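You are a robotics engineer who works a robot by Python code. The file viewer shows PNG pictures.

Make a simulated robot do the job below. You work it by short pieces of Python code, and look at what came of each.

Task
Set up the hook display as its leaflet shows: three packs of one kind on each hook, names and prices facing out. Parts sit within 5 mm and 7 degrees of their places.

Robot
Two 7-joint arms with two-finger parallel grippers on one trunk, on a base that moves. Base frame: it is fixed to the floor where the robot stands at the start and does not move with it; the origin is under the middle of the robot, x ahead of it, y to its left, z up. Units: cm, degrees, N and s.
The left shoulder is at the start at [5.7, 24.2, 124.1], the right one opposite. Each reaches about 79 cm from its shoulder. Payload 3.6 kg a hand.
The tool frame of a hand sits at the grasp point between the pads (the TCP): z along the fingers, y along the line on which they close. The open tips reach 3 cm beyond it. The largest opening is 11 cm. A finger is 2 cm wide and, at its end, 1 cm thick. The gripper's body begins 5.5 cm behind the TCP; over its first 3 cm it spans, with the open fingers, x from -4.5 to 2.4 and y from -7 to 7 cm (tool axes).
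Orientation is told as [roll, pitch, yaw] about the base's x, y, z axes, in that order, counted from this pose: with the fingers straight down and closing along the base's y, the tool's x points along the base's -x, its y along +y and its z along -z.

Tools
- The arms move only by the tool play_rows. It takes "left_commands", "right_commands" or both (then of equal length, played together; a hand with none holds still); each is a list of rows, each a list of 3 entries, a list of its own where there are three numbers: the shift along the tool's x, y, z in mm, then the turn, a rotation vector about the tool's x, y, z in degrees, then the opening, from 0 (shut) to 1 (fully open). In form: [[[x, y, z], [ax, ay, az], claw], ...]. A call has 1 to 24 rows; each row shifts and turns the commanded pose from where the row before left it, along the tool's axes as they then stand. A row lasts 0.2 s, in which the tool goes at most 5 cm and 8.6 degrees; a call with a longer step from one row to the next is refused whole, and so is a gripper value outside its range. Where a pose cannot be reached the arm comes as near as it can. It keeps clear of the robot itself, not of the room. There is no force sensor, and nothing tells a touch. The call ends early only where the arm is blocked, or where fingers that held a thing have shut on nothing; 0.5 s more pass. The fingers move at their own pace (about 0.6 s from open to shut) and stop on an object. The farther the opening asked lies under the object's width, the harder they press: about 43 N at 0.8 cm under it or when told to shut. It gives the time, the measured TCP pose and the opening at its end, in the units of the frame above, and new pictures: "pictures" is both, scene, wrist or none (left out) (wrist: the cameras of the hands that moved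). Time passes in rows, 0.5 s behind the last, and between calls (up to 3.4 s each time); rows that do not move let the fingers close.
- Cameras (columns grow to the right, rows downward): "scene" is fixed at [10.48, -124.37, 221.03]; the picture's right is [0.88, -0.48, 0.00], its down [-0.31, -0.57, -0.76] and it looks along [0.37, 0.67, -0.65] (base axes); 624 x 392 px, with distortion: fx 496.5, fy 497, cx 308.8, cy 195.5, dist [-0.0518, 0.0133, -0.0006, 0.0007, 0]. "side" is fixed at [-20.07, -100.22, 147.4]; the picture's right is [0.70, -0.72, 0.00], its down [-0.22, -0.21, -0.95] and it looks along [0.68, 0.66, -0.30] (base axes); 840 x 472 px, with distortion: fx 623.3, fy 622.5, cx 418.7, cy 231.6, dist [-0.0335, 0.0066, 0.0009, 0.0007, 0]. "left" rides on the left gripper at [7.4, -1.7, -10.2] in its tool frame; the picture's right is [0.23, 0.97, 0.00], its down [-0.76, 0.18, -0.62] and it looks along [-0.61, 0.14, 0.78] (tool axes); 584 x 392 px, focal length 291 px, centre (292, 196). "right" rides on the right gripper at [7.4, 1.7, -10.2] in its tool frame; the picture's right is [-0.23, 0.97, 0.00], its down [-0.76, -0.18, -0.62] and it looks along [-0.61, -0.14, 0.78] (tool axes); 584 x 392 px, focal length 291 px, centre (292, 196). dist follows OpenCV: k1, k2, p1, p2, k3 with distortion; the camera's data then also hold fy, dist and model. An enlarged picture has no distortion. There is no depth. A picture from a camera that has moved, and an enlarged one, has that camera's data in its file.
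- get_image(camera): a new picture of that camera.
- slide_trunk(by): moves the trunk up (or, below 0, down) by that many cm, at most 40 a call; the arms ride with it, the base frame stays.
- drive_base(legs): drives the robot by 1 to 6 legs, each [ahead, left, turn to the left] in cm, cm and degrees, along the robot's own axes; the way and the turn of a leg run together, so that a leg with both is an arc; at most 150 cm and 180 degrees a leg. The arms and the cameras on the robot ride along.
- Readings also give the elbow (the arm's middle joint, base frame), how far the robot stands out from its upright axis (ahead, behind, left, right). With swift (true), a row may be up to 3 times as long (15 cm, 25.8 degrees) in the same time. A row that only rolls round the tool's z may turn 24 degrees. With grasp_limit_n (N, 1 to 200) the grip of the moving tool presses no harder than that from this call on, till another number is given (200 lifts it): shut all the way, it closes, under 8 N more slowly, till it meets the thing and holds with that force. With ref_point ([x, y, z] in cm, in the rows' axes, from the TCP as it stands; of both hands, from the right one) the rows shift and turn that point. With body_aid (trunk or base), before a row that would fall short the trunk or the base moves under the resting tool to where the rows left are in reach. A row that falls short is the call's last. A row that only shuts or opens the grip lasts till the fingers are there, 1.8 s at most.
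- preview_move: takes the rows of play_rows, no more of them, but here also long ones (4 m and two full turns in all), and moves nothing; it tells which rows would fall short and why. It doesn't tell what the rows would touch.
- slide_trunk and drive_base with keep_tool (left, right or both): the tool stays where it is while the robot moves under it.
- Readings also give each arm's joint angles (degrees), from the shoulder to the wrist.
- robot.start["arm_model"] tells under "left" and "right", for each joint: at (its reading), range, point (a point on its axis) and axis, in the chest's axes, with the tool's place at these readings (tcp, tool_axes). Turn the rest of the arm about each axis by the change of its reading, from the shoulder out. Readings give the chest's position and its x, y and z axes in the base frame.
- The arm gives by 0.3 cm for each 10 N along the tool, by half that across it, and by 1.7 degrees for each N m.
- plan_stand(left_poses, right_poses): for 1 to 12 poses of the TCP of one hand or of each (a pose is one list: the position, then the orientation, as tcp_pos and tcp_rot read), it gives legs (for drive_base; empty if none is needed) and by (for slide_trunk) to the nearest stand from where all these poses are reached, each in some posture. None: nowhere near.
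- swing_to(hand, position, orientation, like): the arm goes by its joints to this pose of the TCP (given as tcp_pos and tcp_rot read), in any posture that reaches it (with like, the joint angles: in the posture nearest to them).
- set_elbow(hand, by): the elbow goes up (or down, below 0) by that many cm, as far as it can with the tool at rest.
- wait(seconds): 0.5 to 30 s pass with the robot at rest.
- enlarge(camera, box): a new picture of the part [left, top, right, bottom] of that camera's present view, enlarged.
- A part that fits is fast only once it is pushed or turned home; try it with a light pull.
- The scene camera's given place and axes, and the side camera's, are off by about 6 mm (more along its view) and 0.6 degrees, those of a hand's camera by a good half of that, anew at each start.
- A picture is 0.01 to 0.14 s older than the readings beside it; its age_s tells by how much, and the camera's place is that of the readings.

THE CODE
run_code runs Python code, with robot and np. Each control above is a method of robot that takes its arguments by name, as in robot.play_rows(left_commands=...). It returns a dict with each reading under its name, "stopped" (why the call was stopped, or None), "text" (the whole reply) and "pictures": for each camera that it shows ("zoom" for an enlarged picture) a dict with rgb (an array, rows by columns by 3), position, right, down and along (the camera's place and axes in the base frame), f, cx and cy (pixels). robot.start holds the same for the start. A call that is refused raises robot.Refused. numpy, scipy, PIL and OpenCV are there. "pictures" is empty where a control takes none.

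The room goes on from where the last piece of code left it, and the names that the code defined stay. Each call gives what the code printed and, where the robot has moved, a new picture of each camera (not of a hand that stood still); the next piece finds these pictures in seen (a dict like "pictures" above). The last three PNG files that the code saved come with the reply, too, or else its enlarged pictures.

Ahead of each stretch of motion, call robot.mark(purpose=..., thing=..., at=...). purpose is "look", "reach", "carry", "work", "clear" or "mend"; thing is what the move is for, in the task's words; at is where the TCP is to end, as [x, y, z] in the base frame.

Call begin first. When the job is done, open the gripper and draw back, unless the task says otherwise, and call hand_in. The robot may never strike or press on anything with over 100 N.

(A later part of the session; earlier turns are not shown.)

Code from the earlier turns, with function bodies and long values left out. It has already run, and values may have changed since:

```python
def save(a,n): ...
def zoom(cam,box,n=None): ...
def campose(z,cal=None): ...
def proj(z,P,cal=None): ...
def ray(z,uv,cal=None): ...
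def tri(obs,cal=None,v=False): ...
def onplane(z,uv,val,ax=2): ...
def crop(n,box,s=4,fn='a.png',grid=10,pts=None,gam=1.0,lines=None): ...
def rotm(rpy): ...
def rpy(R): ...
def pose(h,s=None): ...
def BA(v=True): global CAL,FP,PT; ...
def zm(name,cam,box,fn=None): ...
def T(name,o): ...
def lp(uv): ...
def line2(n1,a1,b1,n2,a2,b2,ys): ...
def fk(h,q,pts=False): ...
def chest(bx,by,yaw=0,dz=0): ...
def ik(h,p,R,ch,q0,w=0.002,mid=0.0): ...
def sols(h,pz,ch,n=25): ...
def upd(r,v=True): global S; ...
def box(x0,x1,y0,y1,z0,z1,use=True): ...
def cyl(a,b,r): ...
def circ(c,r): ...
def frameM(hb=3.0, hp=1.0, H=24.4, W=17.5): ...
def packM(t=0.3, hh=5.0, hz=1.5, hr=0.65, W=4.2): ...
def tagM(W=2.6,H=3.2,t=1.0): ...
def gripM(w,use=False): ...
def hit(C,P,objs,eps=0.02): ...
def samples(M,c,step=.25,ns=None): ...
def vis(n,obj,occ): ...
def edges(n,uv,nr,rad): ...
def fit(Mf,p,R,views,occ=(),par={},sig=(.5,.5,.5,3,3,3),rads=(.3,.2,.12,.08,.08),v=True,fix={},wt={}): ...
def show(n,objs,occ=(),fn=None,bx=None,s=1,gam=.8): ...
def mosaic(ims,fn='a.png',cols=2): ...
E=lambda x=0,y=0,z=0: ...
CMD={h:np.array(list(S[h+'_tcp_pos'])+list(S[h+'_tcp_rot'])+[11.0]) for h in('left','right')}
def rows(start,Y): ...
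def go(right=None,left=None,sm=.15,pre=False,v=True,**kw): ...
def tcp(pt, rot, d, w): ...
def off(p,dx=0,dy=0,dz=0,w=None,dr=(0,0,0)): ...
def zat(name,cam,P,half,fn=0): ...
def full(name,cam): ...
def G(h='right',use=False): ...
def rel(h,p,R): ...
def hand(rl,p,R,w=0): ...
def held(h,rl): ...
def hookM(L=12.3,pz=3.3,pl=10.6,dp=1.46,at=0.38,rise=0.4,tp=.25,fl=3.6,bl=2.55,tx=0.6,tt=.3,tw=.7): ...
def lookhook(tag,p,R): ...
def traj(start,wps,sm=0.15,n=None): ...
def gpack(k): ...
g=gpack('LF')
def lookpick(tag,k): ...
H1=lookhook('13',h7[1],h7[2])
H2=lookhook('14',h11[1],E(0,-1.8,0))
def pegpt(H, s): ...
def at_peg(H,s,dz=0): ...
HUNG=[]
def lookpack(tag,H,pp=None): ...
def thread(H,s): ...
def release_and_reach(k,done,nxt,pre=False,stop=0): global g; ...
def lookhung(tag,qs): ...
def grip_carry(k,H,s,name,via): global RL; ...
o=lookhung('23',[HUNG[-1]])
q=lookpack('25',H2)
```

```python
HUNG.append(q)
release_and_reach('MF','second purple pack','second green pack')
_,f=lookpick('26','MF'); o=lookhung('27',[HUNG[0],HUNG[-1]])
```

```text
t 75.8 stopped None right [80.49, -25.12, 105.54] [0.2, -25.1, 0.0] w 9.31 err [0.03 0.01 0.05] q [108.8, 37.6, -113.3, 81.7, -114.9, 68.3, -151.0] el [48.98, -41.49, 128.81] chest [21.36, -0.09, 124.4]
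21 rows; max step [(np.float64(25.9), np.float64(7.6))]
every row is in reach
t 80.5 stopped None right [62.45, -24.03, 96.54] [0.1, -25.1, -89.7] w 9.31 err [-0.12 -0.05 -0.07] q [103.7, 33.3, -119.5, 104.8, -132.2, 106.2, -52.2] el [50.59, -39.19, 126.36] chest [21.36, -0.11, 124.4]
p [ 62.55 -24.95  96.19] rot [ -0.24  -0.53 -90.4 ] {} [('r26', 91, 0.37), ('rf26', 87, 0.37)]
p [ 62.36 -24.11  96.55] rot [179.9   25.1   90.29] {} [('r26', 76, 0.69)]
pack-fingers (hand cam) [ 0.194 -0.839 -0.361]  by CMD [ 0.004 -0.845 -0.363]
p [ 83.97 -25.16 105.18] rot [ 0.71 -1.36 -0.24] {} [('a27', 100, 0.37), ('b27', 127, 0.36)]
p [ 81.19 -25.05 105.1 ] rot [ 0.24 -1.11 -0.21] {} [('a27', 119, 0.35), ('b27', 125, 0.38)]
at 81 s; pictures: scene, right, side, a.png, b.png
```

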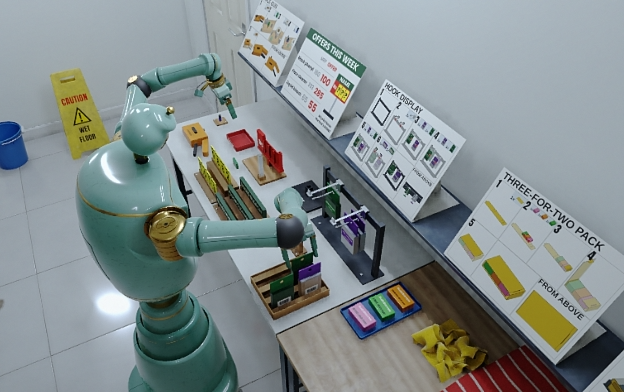

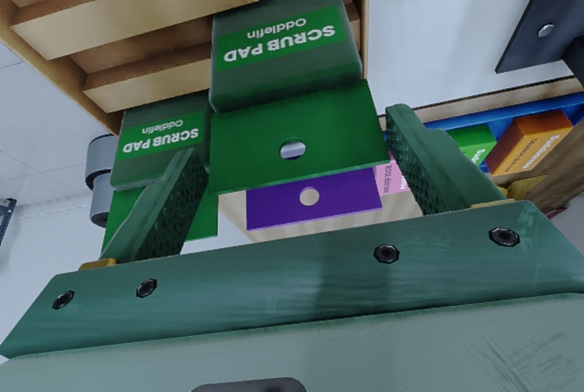

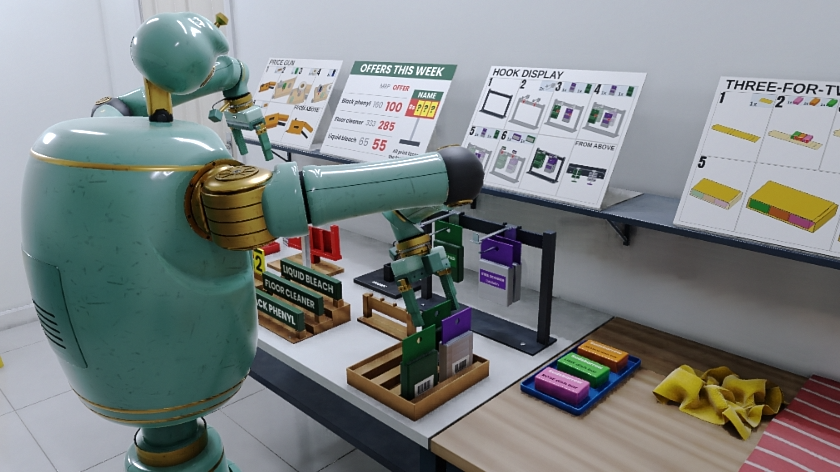

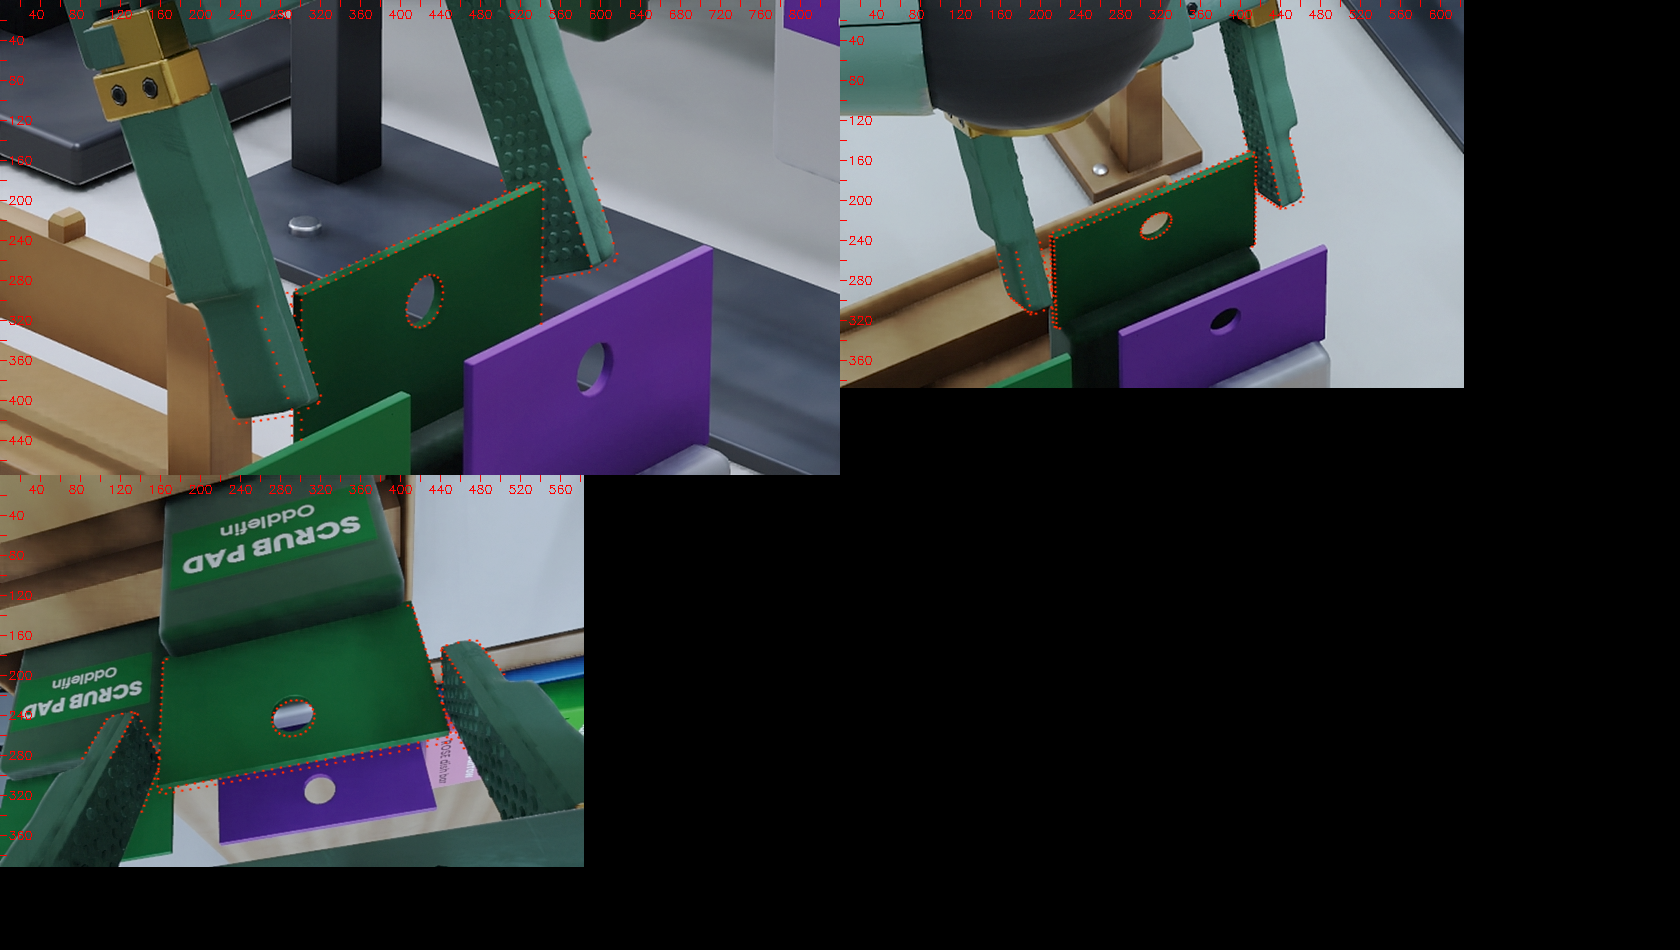

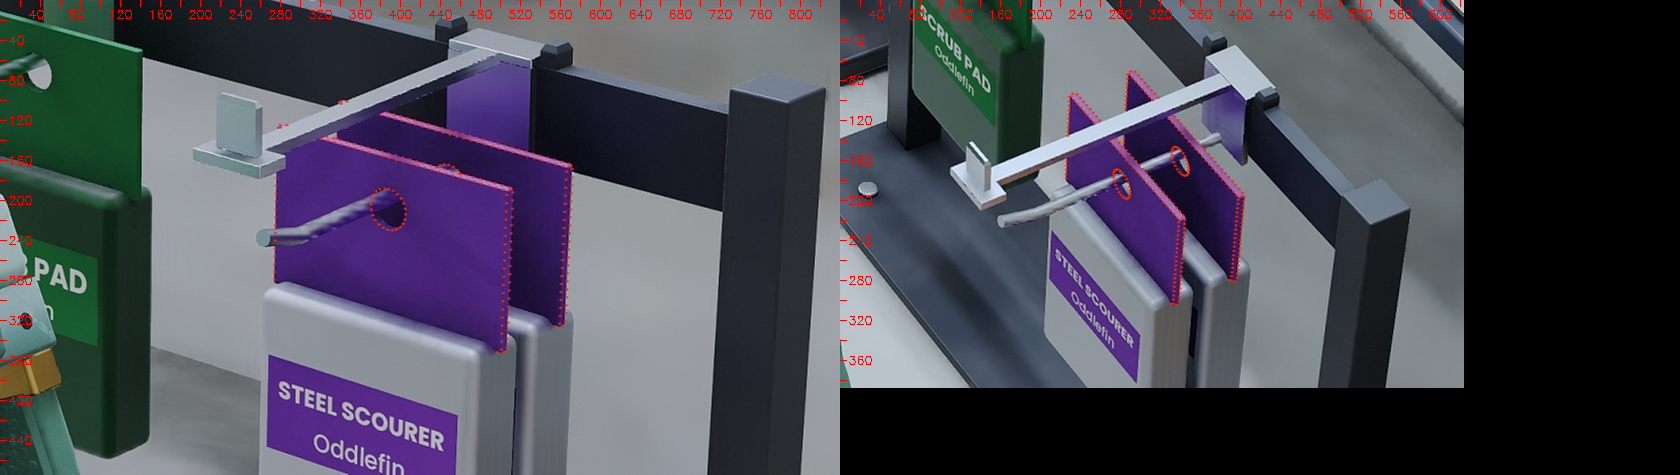

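```python
HUNG[0],HUNG[-1]=o
grip_carry('MF',H1,4.7,'second green pack',lambda p0,t:[([62.6,-23.2,105.5],-89,.55),([65,-15,106.3],-45,1.1),([69.8,t[1],t[2]],0,1.15)])
q=lookpack('28',H1)
```

```text
t 81.7 stopped None right [62.4, -24.06, 96.63] [0.1, -25.1, -89.7] w 8.32 err [-0.17 -0.08  0.02] q [103.8, 33.3, -119.5, 104.8, -132.2, 106.2, -52.2] el [50.75, -39.02, 126.68] chest [21.33, -0.08, 124.4]
21 rows; max step [(np.float64(19.9), np.float64(7.8))]
every row is in reach
t 86.4 stopped None right [73.58, -8.94, 106.12] [0.3, -24.9, -0.2] w 8.32 err [ 0.13 -0.09 -0.01] q [111.7, 22.0, -112.8, 94.7, -123.1, 76.3, -124.4] el [52.39, -33.57, 131.35] chest [21.26, 0.01, 124.44]
fixed pack p [ 74.24  -8.95 105.71] rot [-0.15 -0.48  0.06] {} [('a28', 91, 0.31), ('b28', 12, 0.9)]
hand  pack p [ 74.36  -9.13 105.51] rot [-0.11 -0.95  0.16] {} [('r28', 111, 0.33), ('rf28', 115, 0.4)]
hand  hook p [ 85.85  -9.19 107.17] rot [ 0.27 -1.79 -0.33] {} [('r28', 76, 0.37), ('rf28', 74, 0.42)]
expected [ 74.3   -8.85 105.69] hole [ 74.25  -8.96 104.12] peg there [ 75.3   -8.85 104.1 ] hand cam: hole-peg [-0.96 -0.02 -0.02]
at 86 s; pictures: scene, right, side, a.png
```

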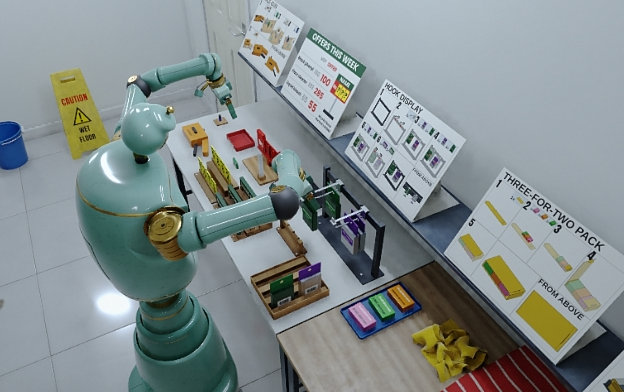

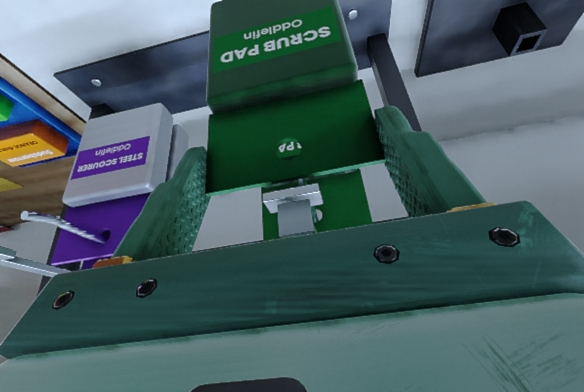

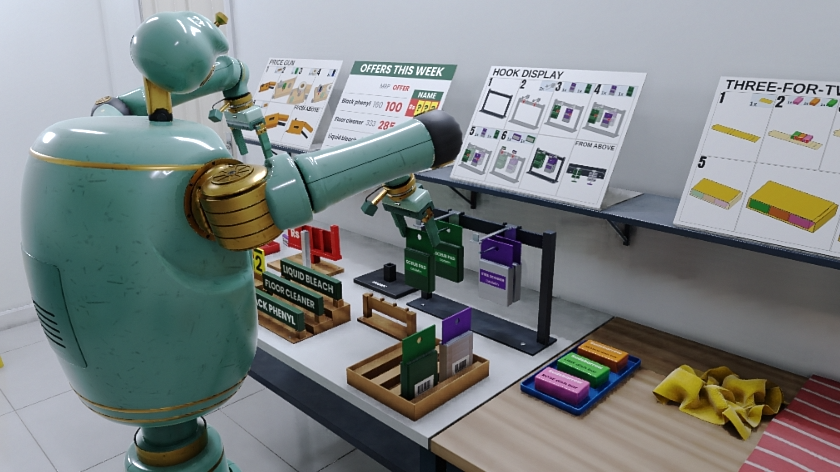

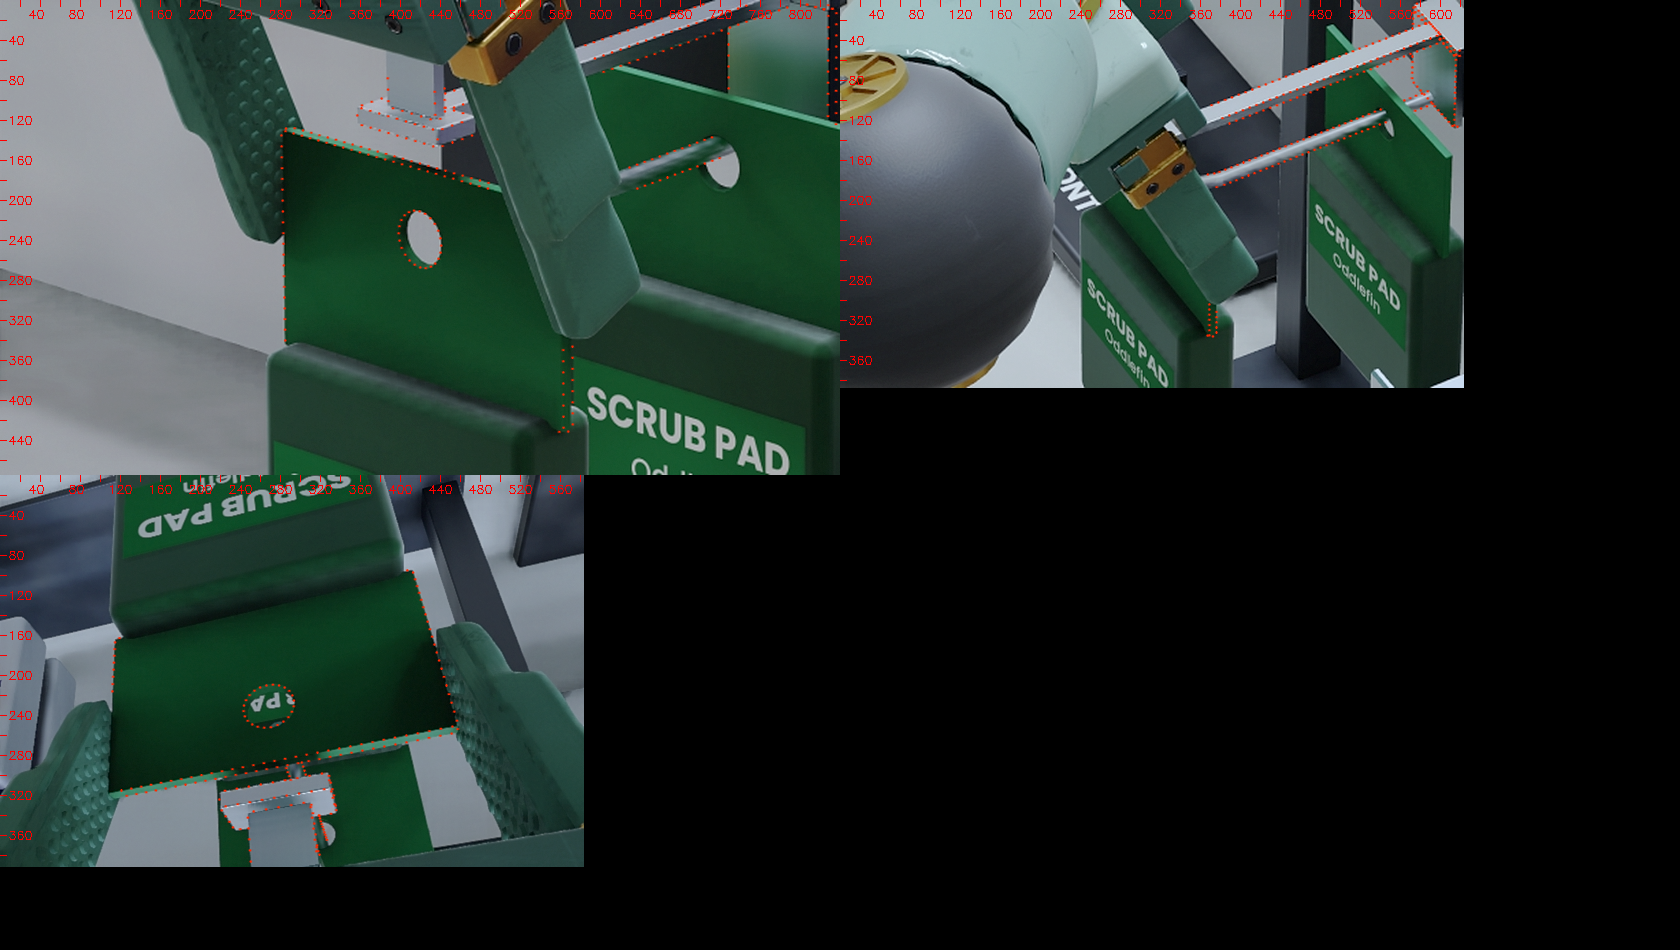

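```python
RL=rel('right',[74.3,-8.9,105.72],E(0,-.3,0))
go(thread(H1,4.7),sm=.08)
q=lookpack('29',H1)
```

```text
t 88.8 stopped None right [80.31, -8.92, 105.59] [0.2, -24.8, -0.2] w 8.32 err [-0.05 -0.08  0.03] q [107.2, 15.4, -111.7, 73.7, -116.6, 73.3, -138.2] el [53.42, -29.92, 129.18] chest [21.27, 0.02, 124.44]
fixed pack p [ 81.17  -8.8  105.17] rot [-0.22  0.2  -0.07] {} [('a29', 81, 0.31), ('b29', 9, 0.7)]
hand  pack p [ 81.13  -8.98 105.1 ] rot [-0.12 -1.25  0.14] {} [('r29', 90, 0.33), ('rf29', 91, 0.4)]
hand  hook p [ 85.85  -9.03 107.19] rot [-0.11 -1.84 -0.03] {} [('r29', 175, 0.58), ('rf29', 159, 0.58)]
expected [ 81.21  -8.88 105.14] hole [ 81.16  -8.8  103.58] peg there [ 81.17  -8.88 103.88] hand cam: hole-peg [-0.05  0.05 -0.23]
at 89 s; pictures: scene, right, side, a.png
```

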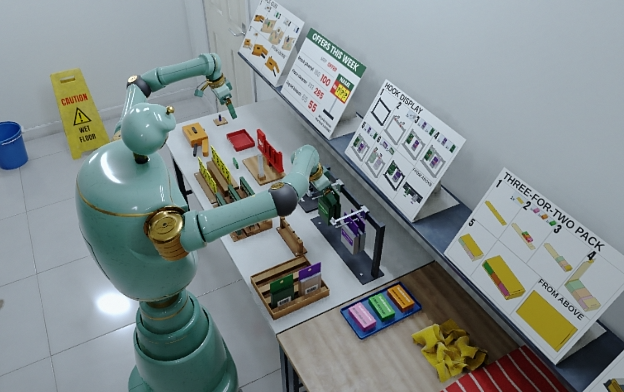

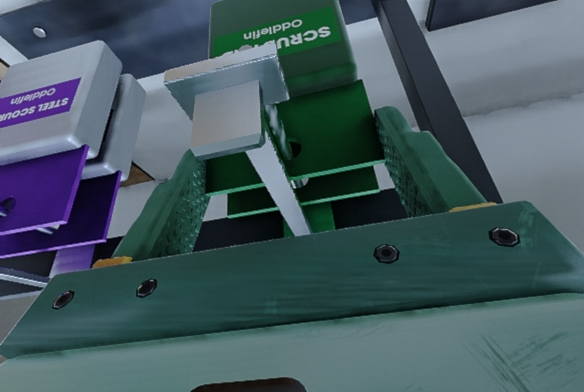

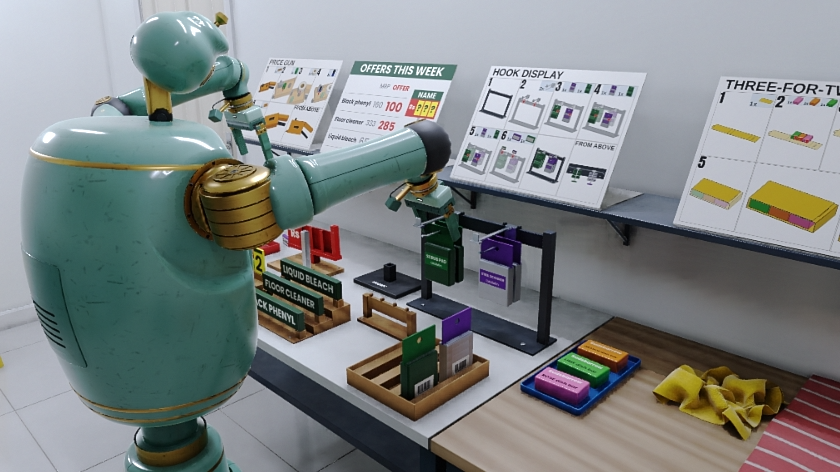

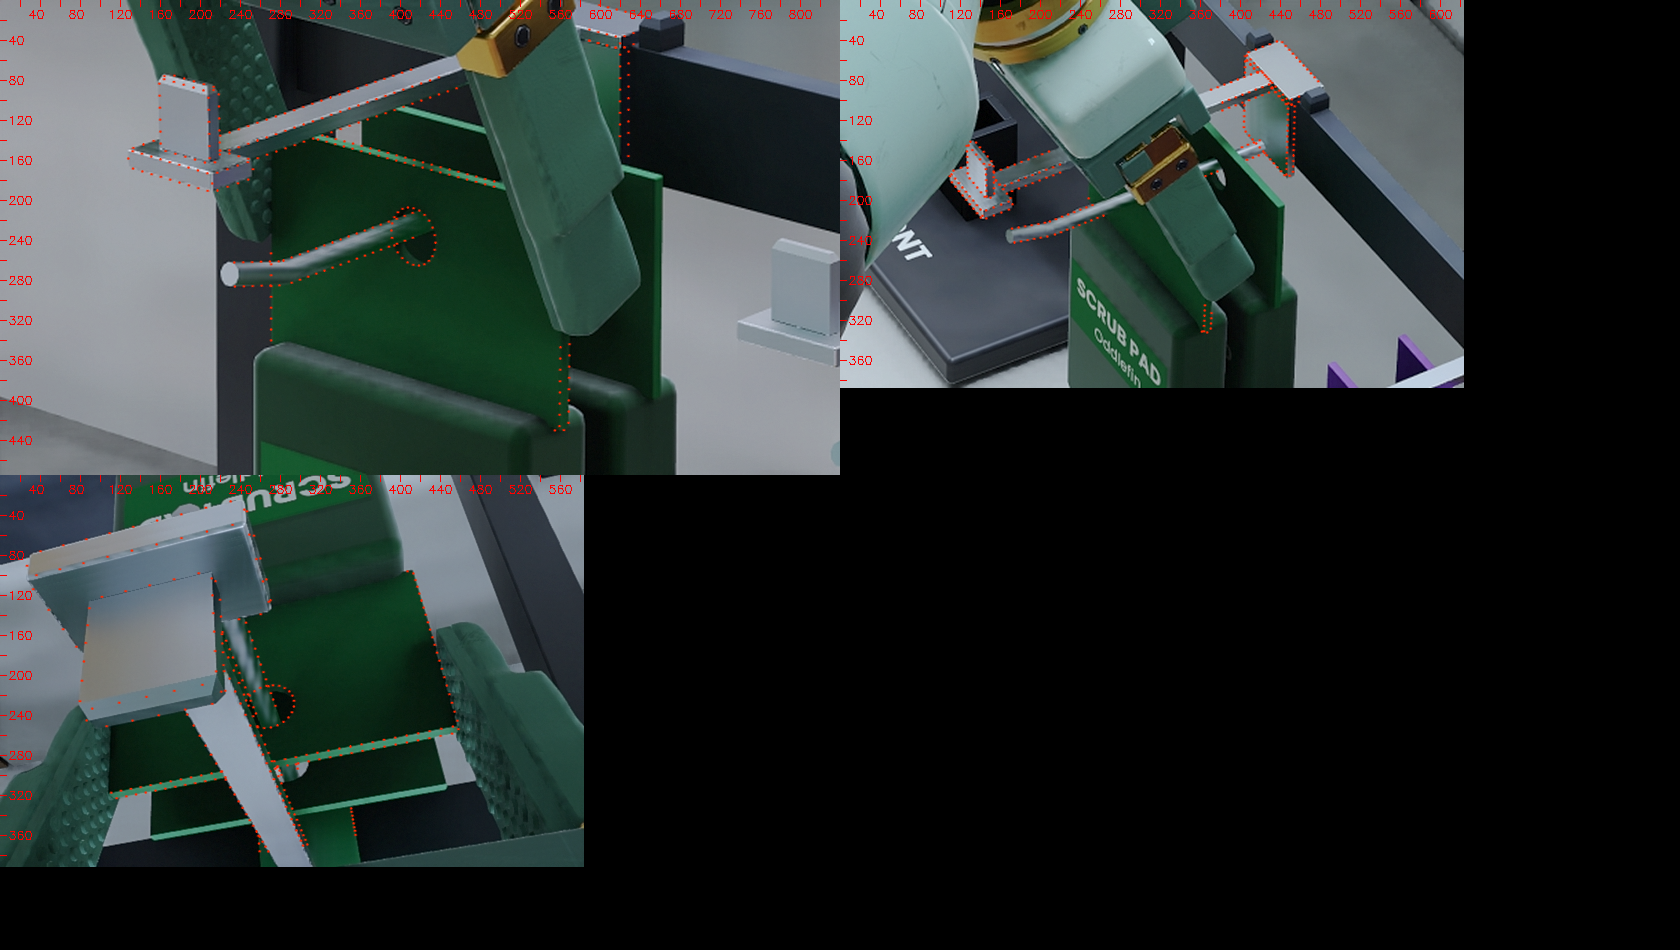

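```python
HUNG.append(q)
release_and_reach('RF','second green pack','third purple pack',stop=3.6)
_,f=lookpick('30','RF'); o=lookhung('31',[HUNG[1],HUNG[-1]])
```

```text
t 89.3 stopped None right [80.3, -8.9, 105.58] [0.2, -24.8, -0.3] w 9.3 err [-0.06 -0.06  0.02] q [107.2, 15.4, -111.7, 73.7, -116.5, 73.4, -138.2] el [53.42, -29.92, 129.18] chest [21.27, 0.02, 124.44]
21 rows; max step [(np.float64(26.7), np.float64(7.6))]
every row is in reach
t 94.0 stopped None right [62.56, -29.17, 100.3] [0.1, -25.0, -89.6] w 9.3 err [-0.02  0.    0.09] q [112.3, 41.1, -123.7, 108.2, -129.5, 105.5, -58.9] el [47.51, -43.12, 129.29] chest [21.28, -0.03, 124.11]
p [ 62.53 -30.14  96.27] rot [ -0.17  -0.64 -90.07] {} [('r30', 87, 0.35), ('rf30', 90, 0.38)]
p [ 62.48 -29.16 100.33] rot [179.9  25.   90.4] {} [('r30', 76, 1.0)]
pack-fingers (hand cam) [ 0.052 -0.977 -4.067]  by CMD [ 0.004 -0.845 -3.963]
p [ 83.95  -8.93 105.14] rot [ 0.19 -0.86  0.25] {} [('b31', 133, 0.36)]
p [ 81.11  -8.83 105.11] rot [-0.74 -1.03 -0.22] {} [('b31', 118, 0.36)]
at 94 s; pictures: scene, right, side, a.png, b.png
```

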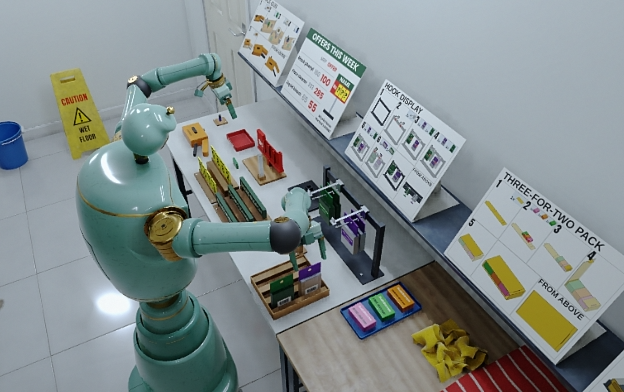

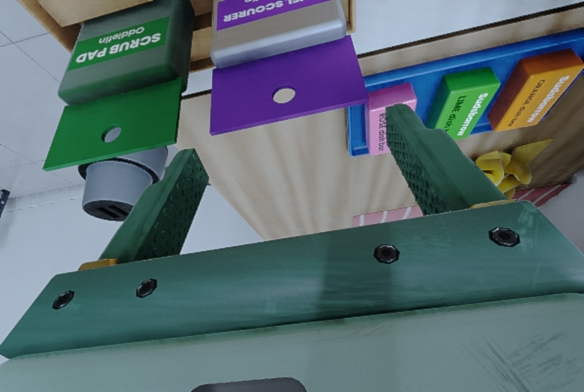

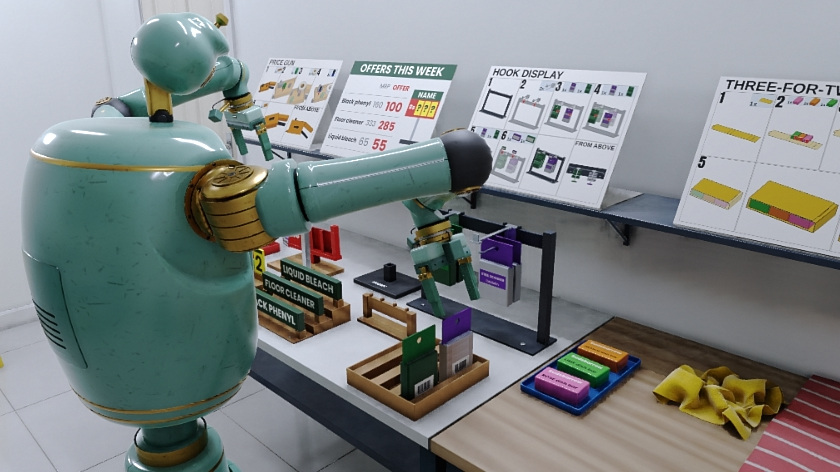

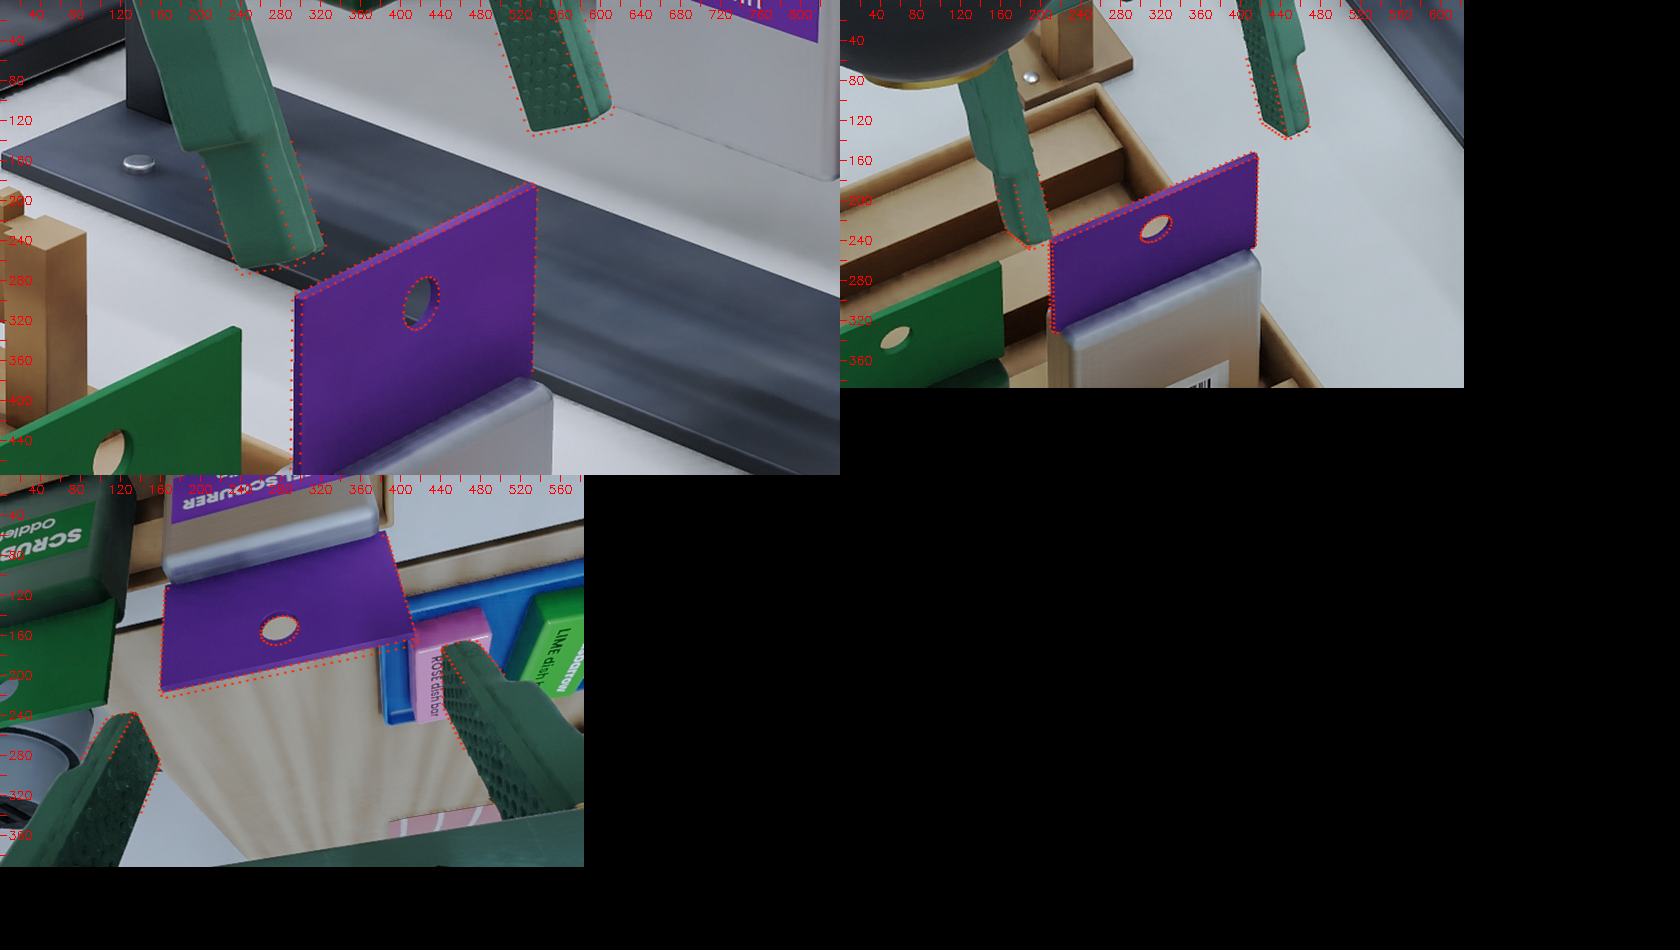

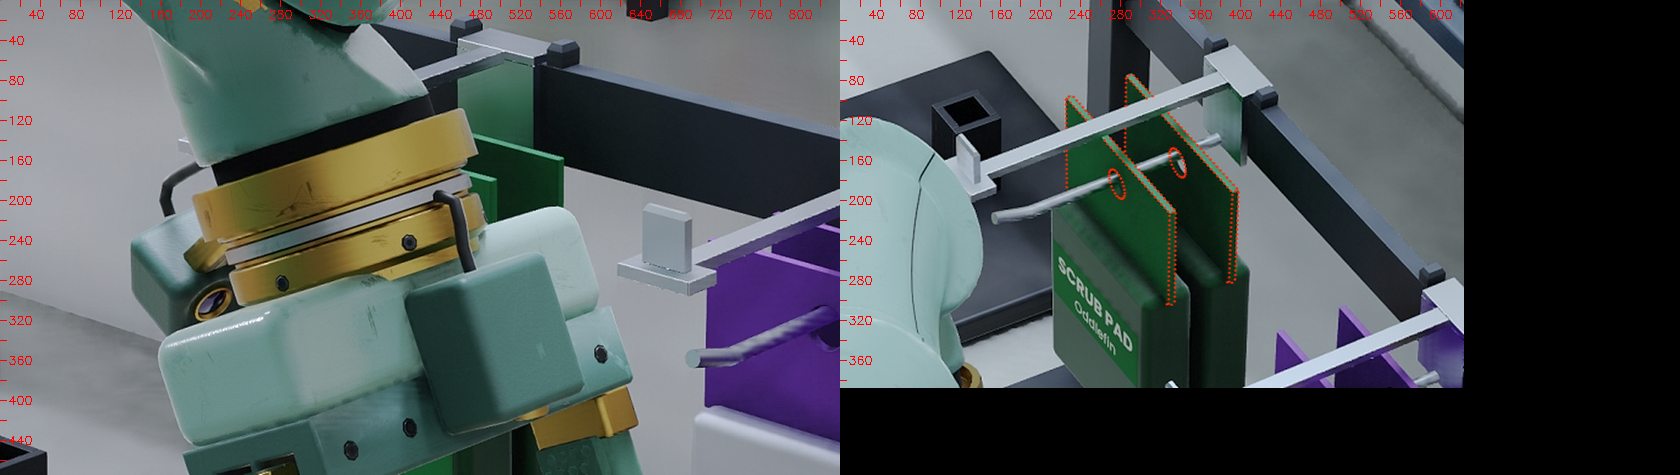

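```python
HUNG[1],HUNG[-1]=o
go([(g,.55)],sm=.09)
grip_carry('RF',H2,7.45,'third purple pack',lambda p0,t:[([63.1,-29.2,105.5],-89,.55),([65.8,-26.3,106.2],-45,1.1),([70,t[1],t[2]],0,1.15)])
q=lookpack('32',H2)
```

```text
t 95.2 stopped None right [62.56, -29.28, 96.59] [0.1, -25.0, -89.6] w 9.3 err [-0.02 -0.11 -0.02] q [107.1, 40.3, -124.2, 106.3, -131.7, 101.8, -55.7] el [48.33, -42.59, 127.7] chest [21.27, -0.03, 124.11]
t 96.5 stopped None right [62.67, -29.29, 96.61] [-0.1, -24.9, -89.5] w 8.3 err [ 0.09 -0.12 -0.  ] q [107.1, 40.3, -124.2, 106.1, -131.6, 101.8, -56.0] el [48.27, -42.45, 127.44] chest [21.28, -0.03, 124.11]
21 rows; max step [(np.float64(19.4), np.float64(7.8))]
every row is in reach
t 101.2 stopped None right [73.4, -25.19, 106.29] [0.0, -24.9, 0.1] w 8.3 err [ 0.   -0.12  0.12] q [118.6, 45.2, -122.0, 102.4, -118.4, 67.7, -138.3] el [45.52, -44.72, 131.68] chest [21.28, -0.02, 124.11]
fixed pack p [ 74.15 -25.17 105.92] rot [ 0.01 -0.01 -0.22] {} [('a32', 104, 0.3), ('b32', 12, 0.36)]
hand  pack p [ 74.31 -25.27 105.83] rot [-0.06 -0.82 -0.06] {} [('r32', 119, 0.33), ('rf32', 119, 0.39)]
hand  hook p [ 85.92 -25.18 107.23] rot [ 0.26 -1.63 -0.12] {} [('r32', 57, 0.61), ('rf32', 58, 0.39)]
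expected [ 74.24 -25.07 105.73] hole [ 74.15 -25.17 104.33] peg there [ 75.24 -25.07 104.14] hand cam: hole-peg [-1.08 -0.13  0.21]
at 101 s; pictures: scene, right, side, a.png
```

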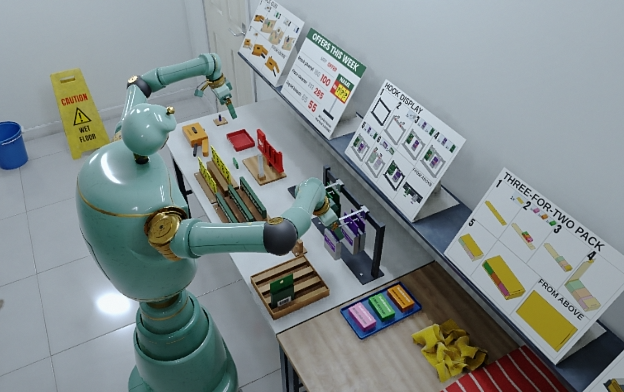

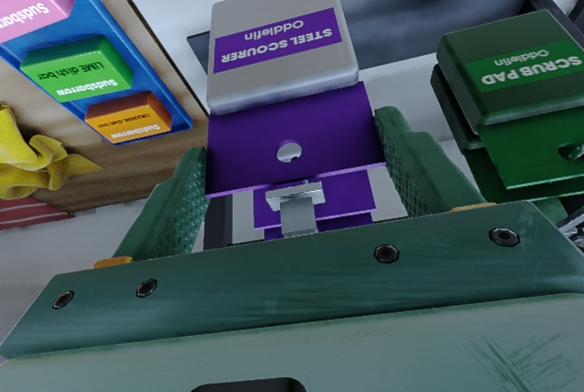

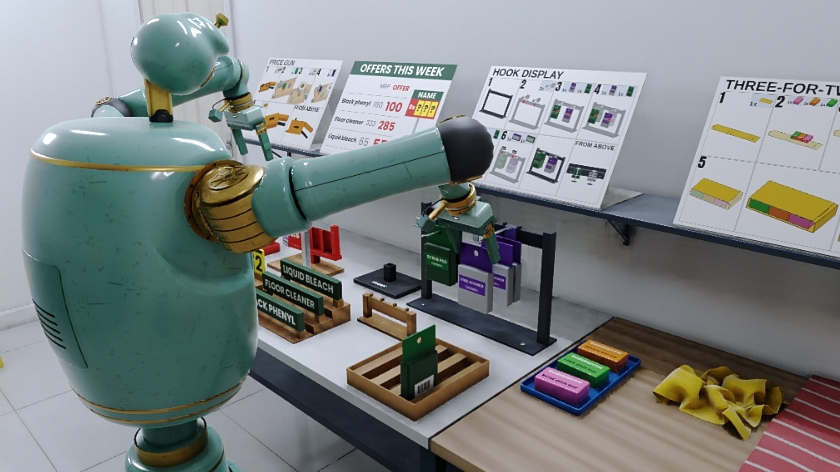

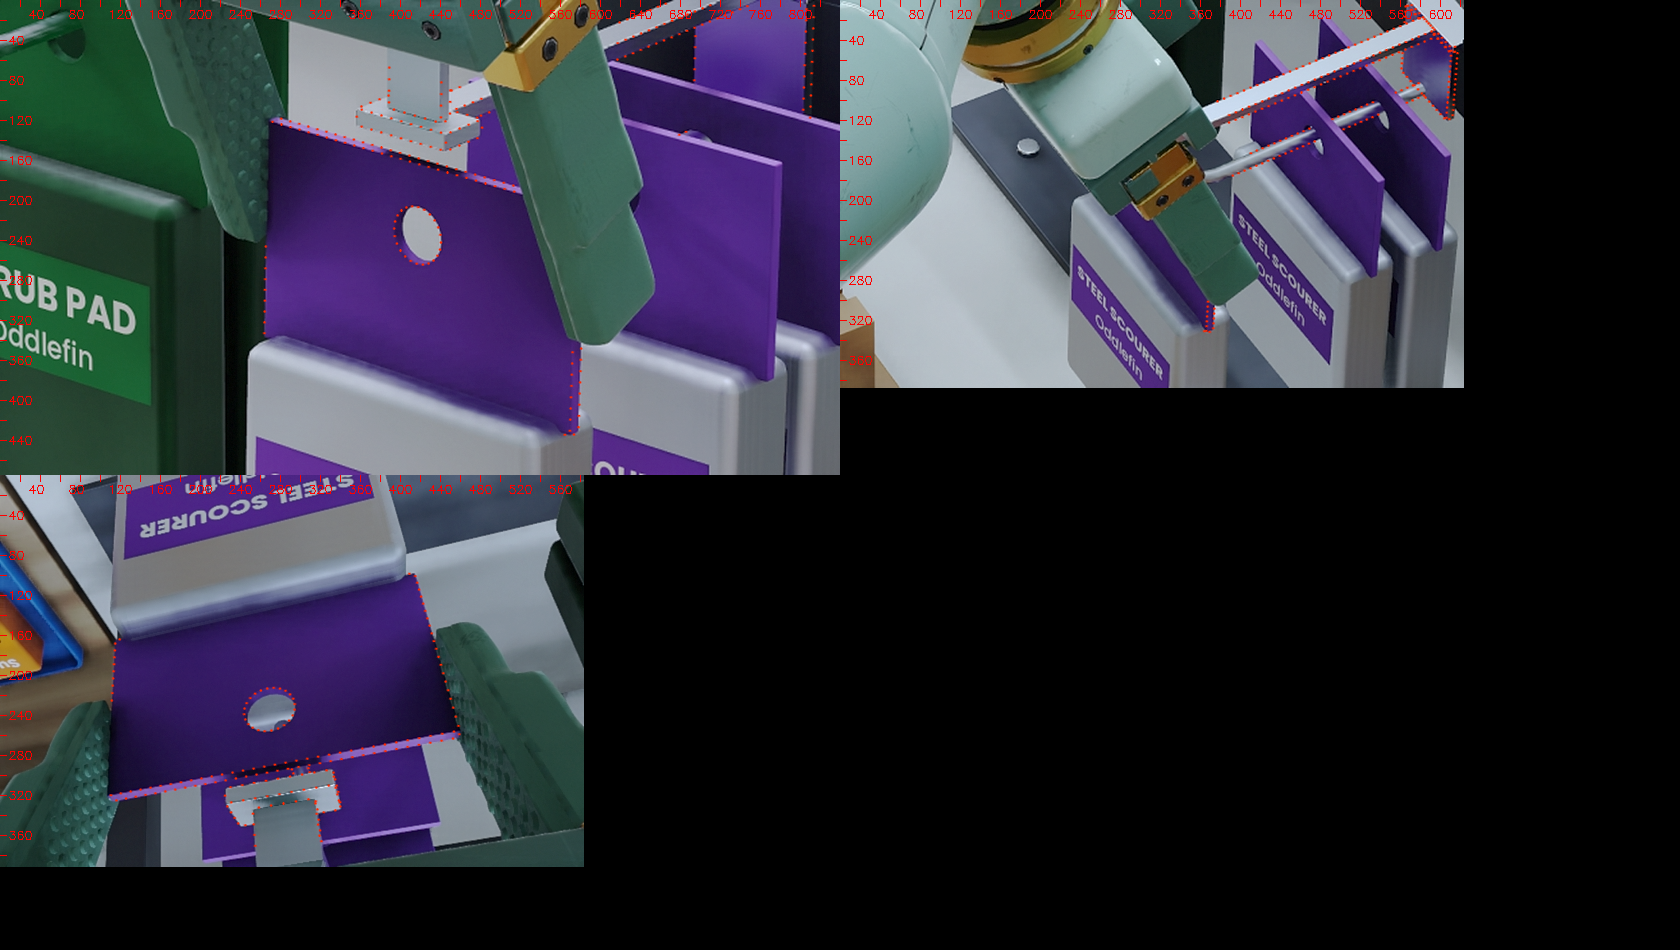

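```python
RL=rel('right',[74.16,-25.18,105.94],E(0,0,-.15))
go(thread(H2,7.45),sm=.08)
q=lookpack('33',H2)
```

```text
t 103.5 stopped None right [77.68, -24.97, 105.45] [0.0, -24.9, 0.2] w 8.3 err [ 0.04 -0.    0.14] q [114.3, 39.9, -120.2, 90.5, -114.1, 65.3, -144.2] el [47.63, -42.22, 130.66] chest [21.28, -0.03, 124.12]
fixed pack p [ 78.42 -24.94 105.02] rot [-0.07 -0.31 -0.14] {} [('a33', 81, 0.3), ('b33', 11, 0.28)]
hand  pack p [ 78.34 -25.14 105.08] rot [ 0.25 -1.28  0.44] {} [('r33', 80, 0.32), ('rf33', 78, 0.41)]
hand  hook p [ 85.72 -25.45 107.32] rot [-0.02 -1.6  -1.41] {} [('r33', 102, 0.83), ('rf33', 101, 0.71)]
expected [ 78.4  -25.07 105.09] hole [ 78.43 -24.94 103.43] peg there [ 78.38 -25.07 103.82] hand cam: hole-peg [ 0.03  0.13 -0.33]
at 103 s; pictures: scene, right, side, a.png
```

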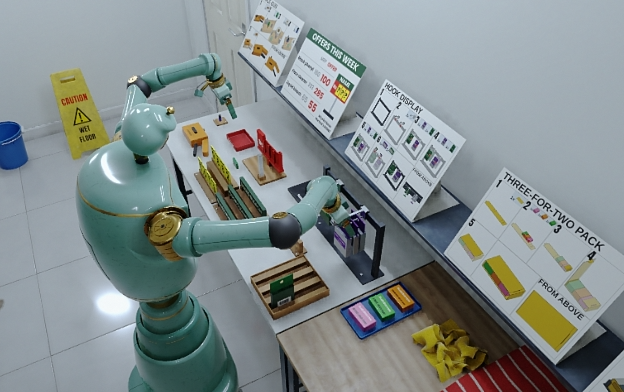

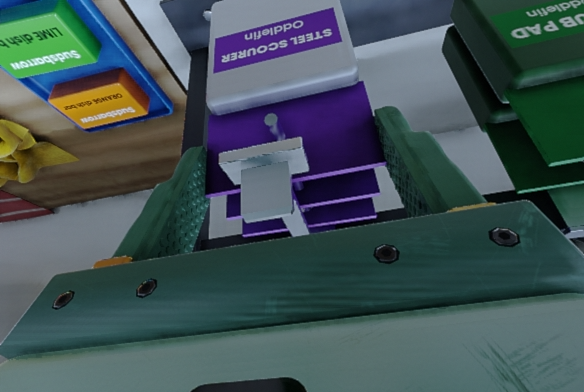

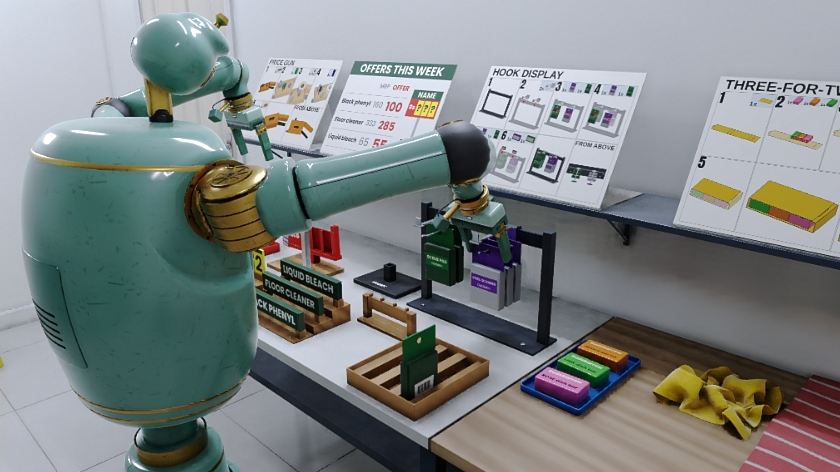

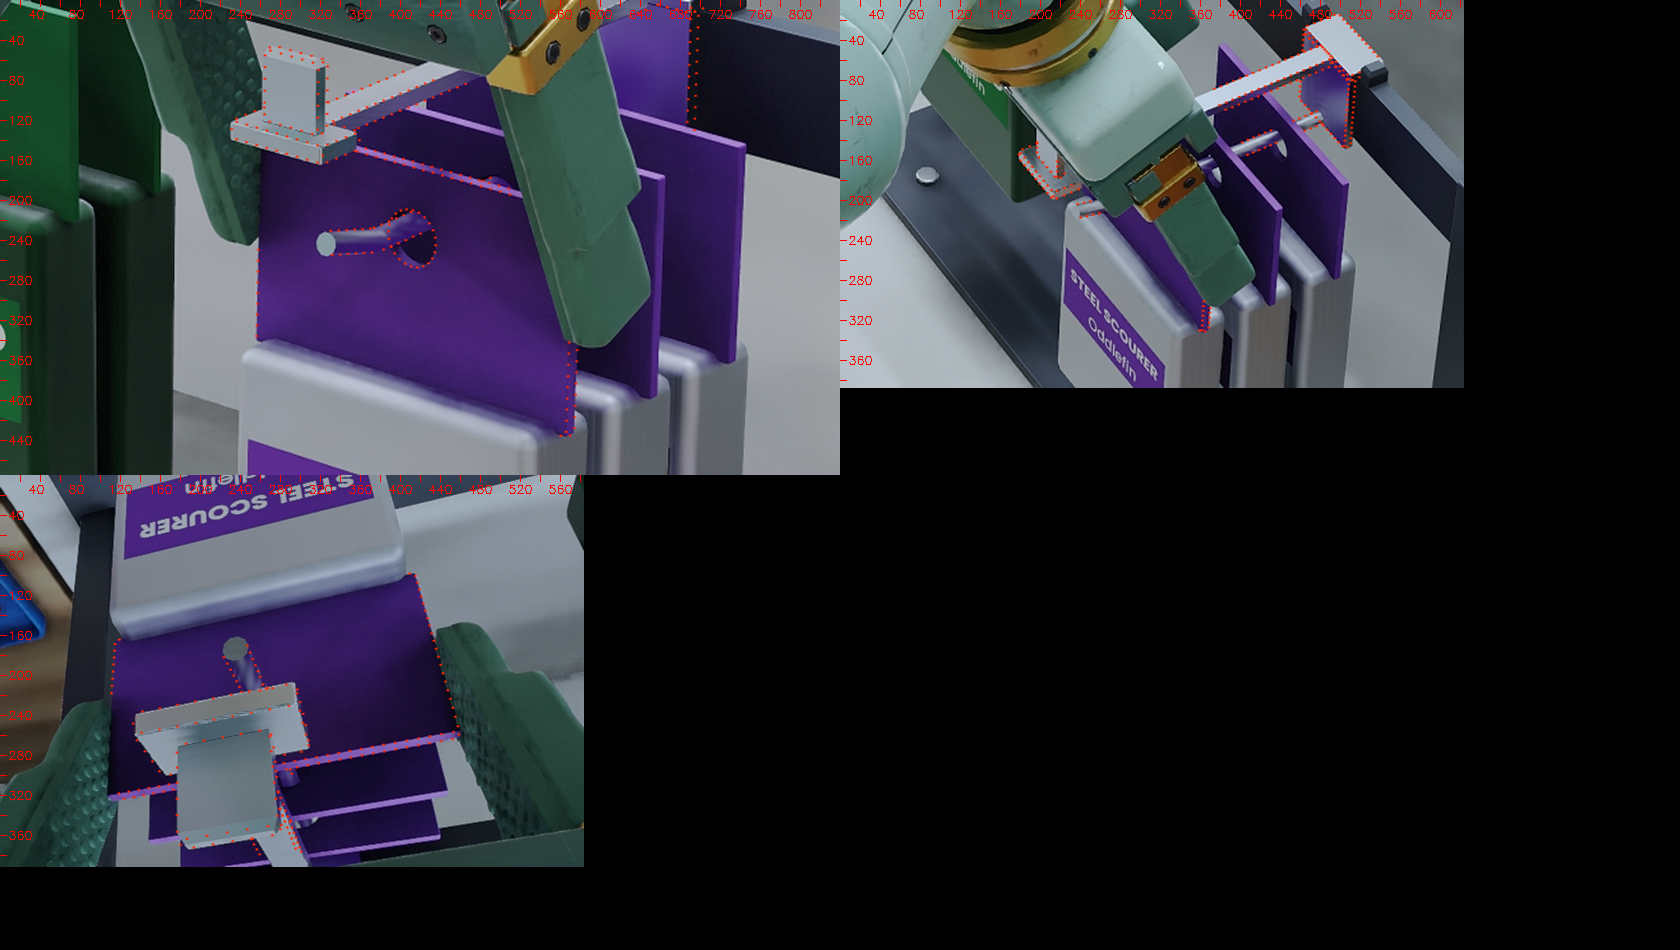

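```python
_go=go
def go(right=None,left=None,sm=.15,pre=False,**kw):
    if not pre: return _go(right,left,sm,**kw)
    Ys={h:traj(CMD[h],w,sm) for h,w in(('right',right),('left',left)) if w}
    n=max(len(y) for y in Ys.values()); Ys={h:np.vstack([y]+[y[-1:]]*(n-len(y))) for h,y in Ys.items()}
    a={h+'_commands':rows(CMD[h],y) for h,y in Ys.items()}
    t=robot.preview_move(**a)['text']; print(n,'rows; max step',[(round(max(np.linalg.norm(r[0]) for r in x),1),round(max(np.linalg.norm(r[1]) for r in x),1)) for x in a.values()],t)
    if pre is True: assert 'every row is in reach' in t
    return Ys
HUNG.append(q)
release_and_reach('RN','third purple pack','third green pack')
_,f=lookpick('34','RN'); o=lookhung('35',[HUNG[0],HUNG[2],HUNG[4]])
```

```text
t 104.0 stopped None right [77.56, -25.01, 105.41] [-0.1, -24.9, 0.2] w 9.33 err [-0.08 -0.04  0.1 ] q [114.3, 39.8, -120.2, 90.3, -113.9, 65.4, -144.3] el [47.99, -42.34, 130.72] chest [21.28, -0.03, 124.11]
21 rows; max step [(np.float64(26.0), np.float64(7.6))] every row is in reach
t 109.0 stopped None right [52.24, -29.4, 96.59] [0.1, -25.2, -89.4] w 9.33 err [ 0.02 -0.19 -0.  ] q [110.3, 47.4, -129.2, 129.8, -138.4, 105.1, -41.0] el [45.63, -45.84, 127.85] chest [21.27, -0.02, 124.12]
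p [ 52.06 -30.18  96.22] rot [ -0.13  -0.79 -89.98] {} [('r34', 90, 0.36), ('rf34', 90, 0.39)]
p [ 52.13 -29.31  96.65] rot [179.91  25.2   90.6 ] {} [('r34', 71, 0.72)]
pack-fingers (hand cam) [-0.071 -0.874 -0.437]  by CMD [ 0.004 -0.845 -0.363]
p [ 83.98 -25.16 105.17] rot [ 0.75 -1.41 -0.21] {} [('a35', 106, 0.37), ('b35', 131, 0.38)]
p [ 81.19 -25.08 105.09] rot [ 0.16 -1.14 -0.17] {} [('a35', 107, 0.35), ('b35', 137, 0.37)]
p [ 78.43 -24.92 105.01] rot [-0.78 -1.21 -0.05] {} [('a35', 117, 0.34), ('b35', 124, 0.39)]
at 109 s; pictures: scene, right, side, a.png, b.png
```

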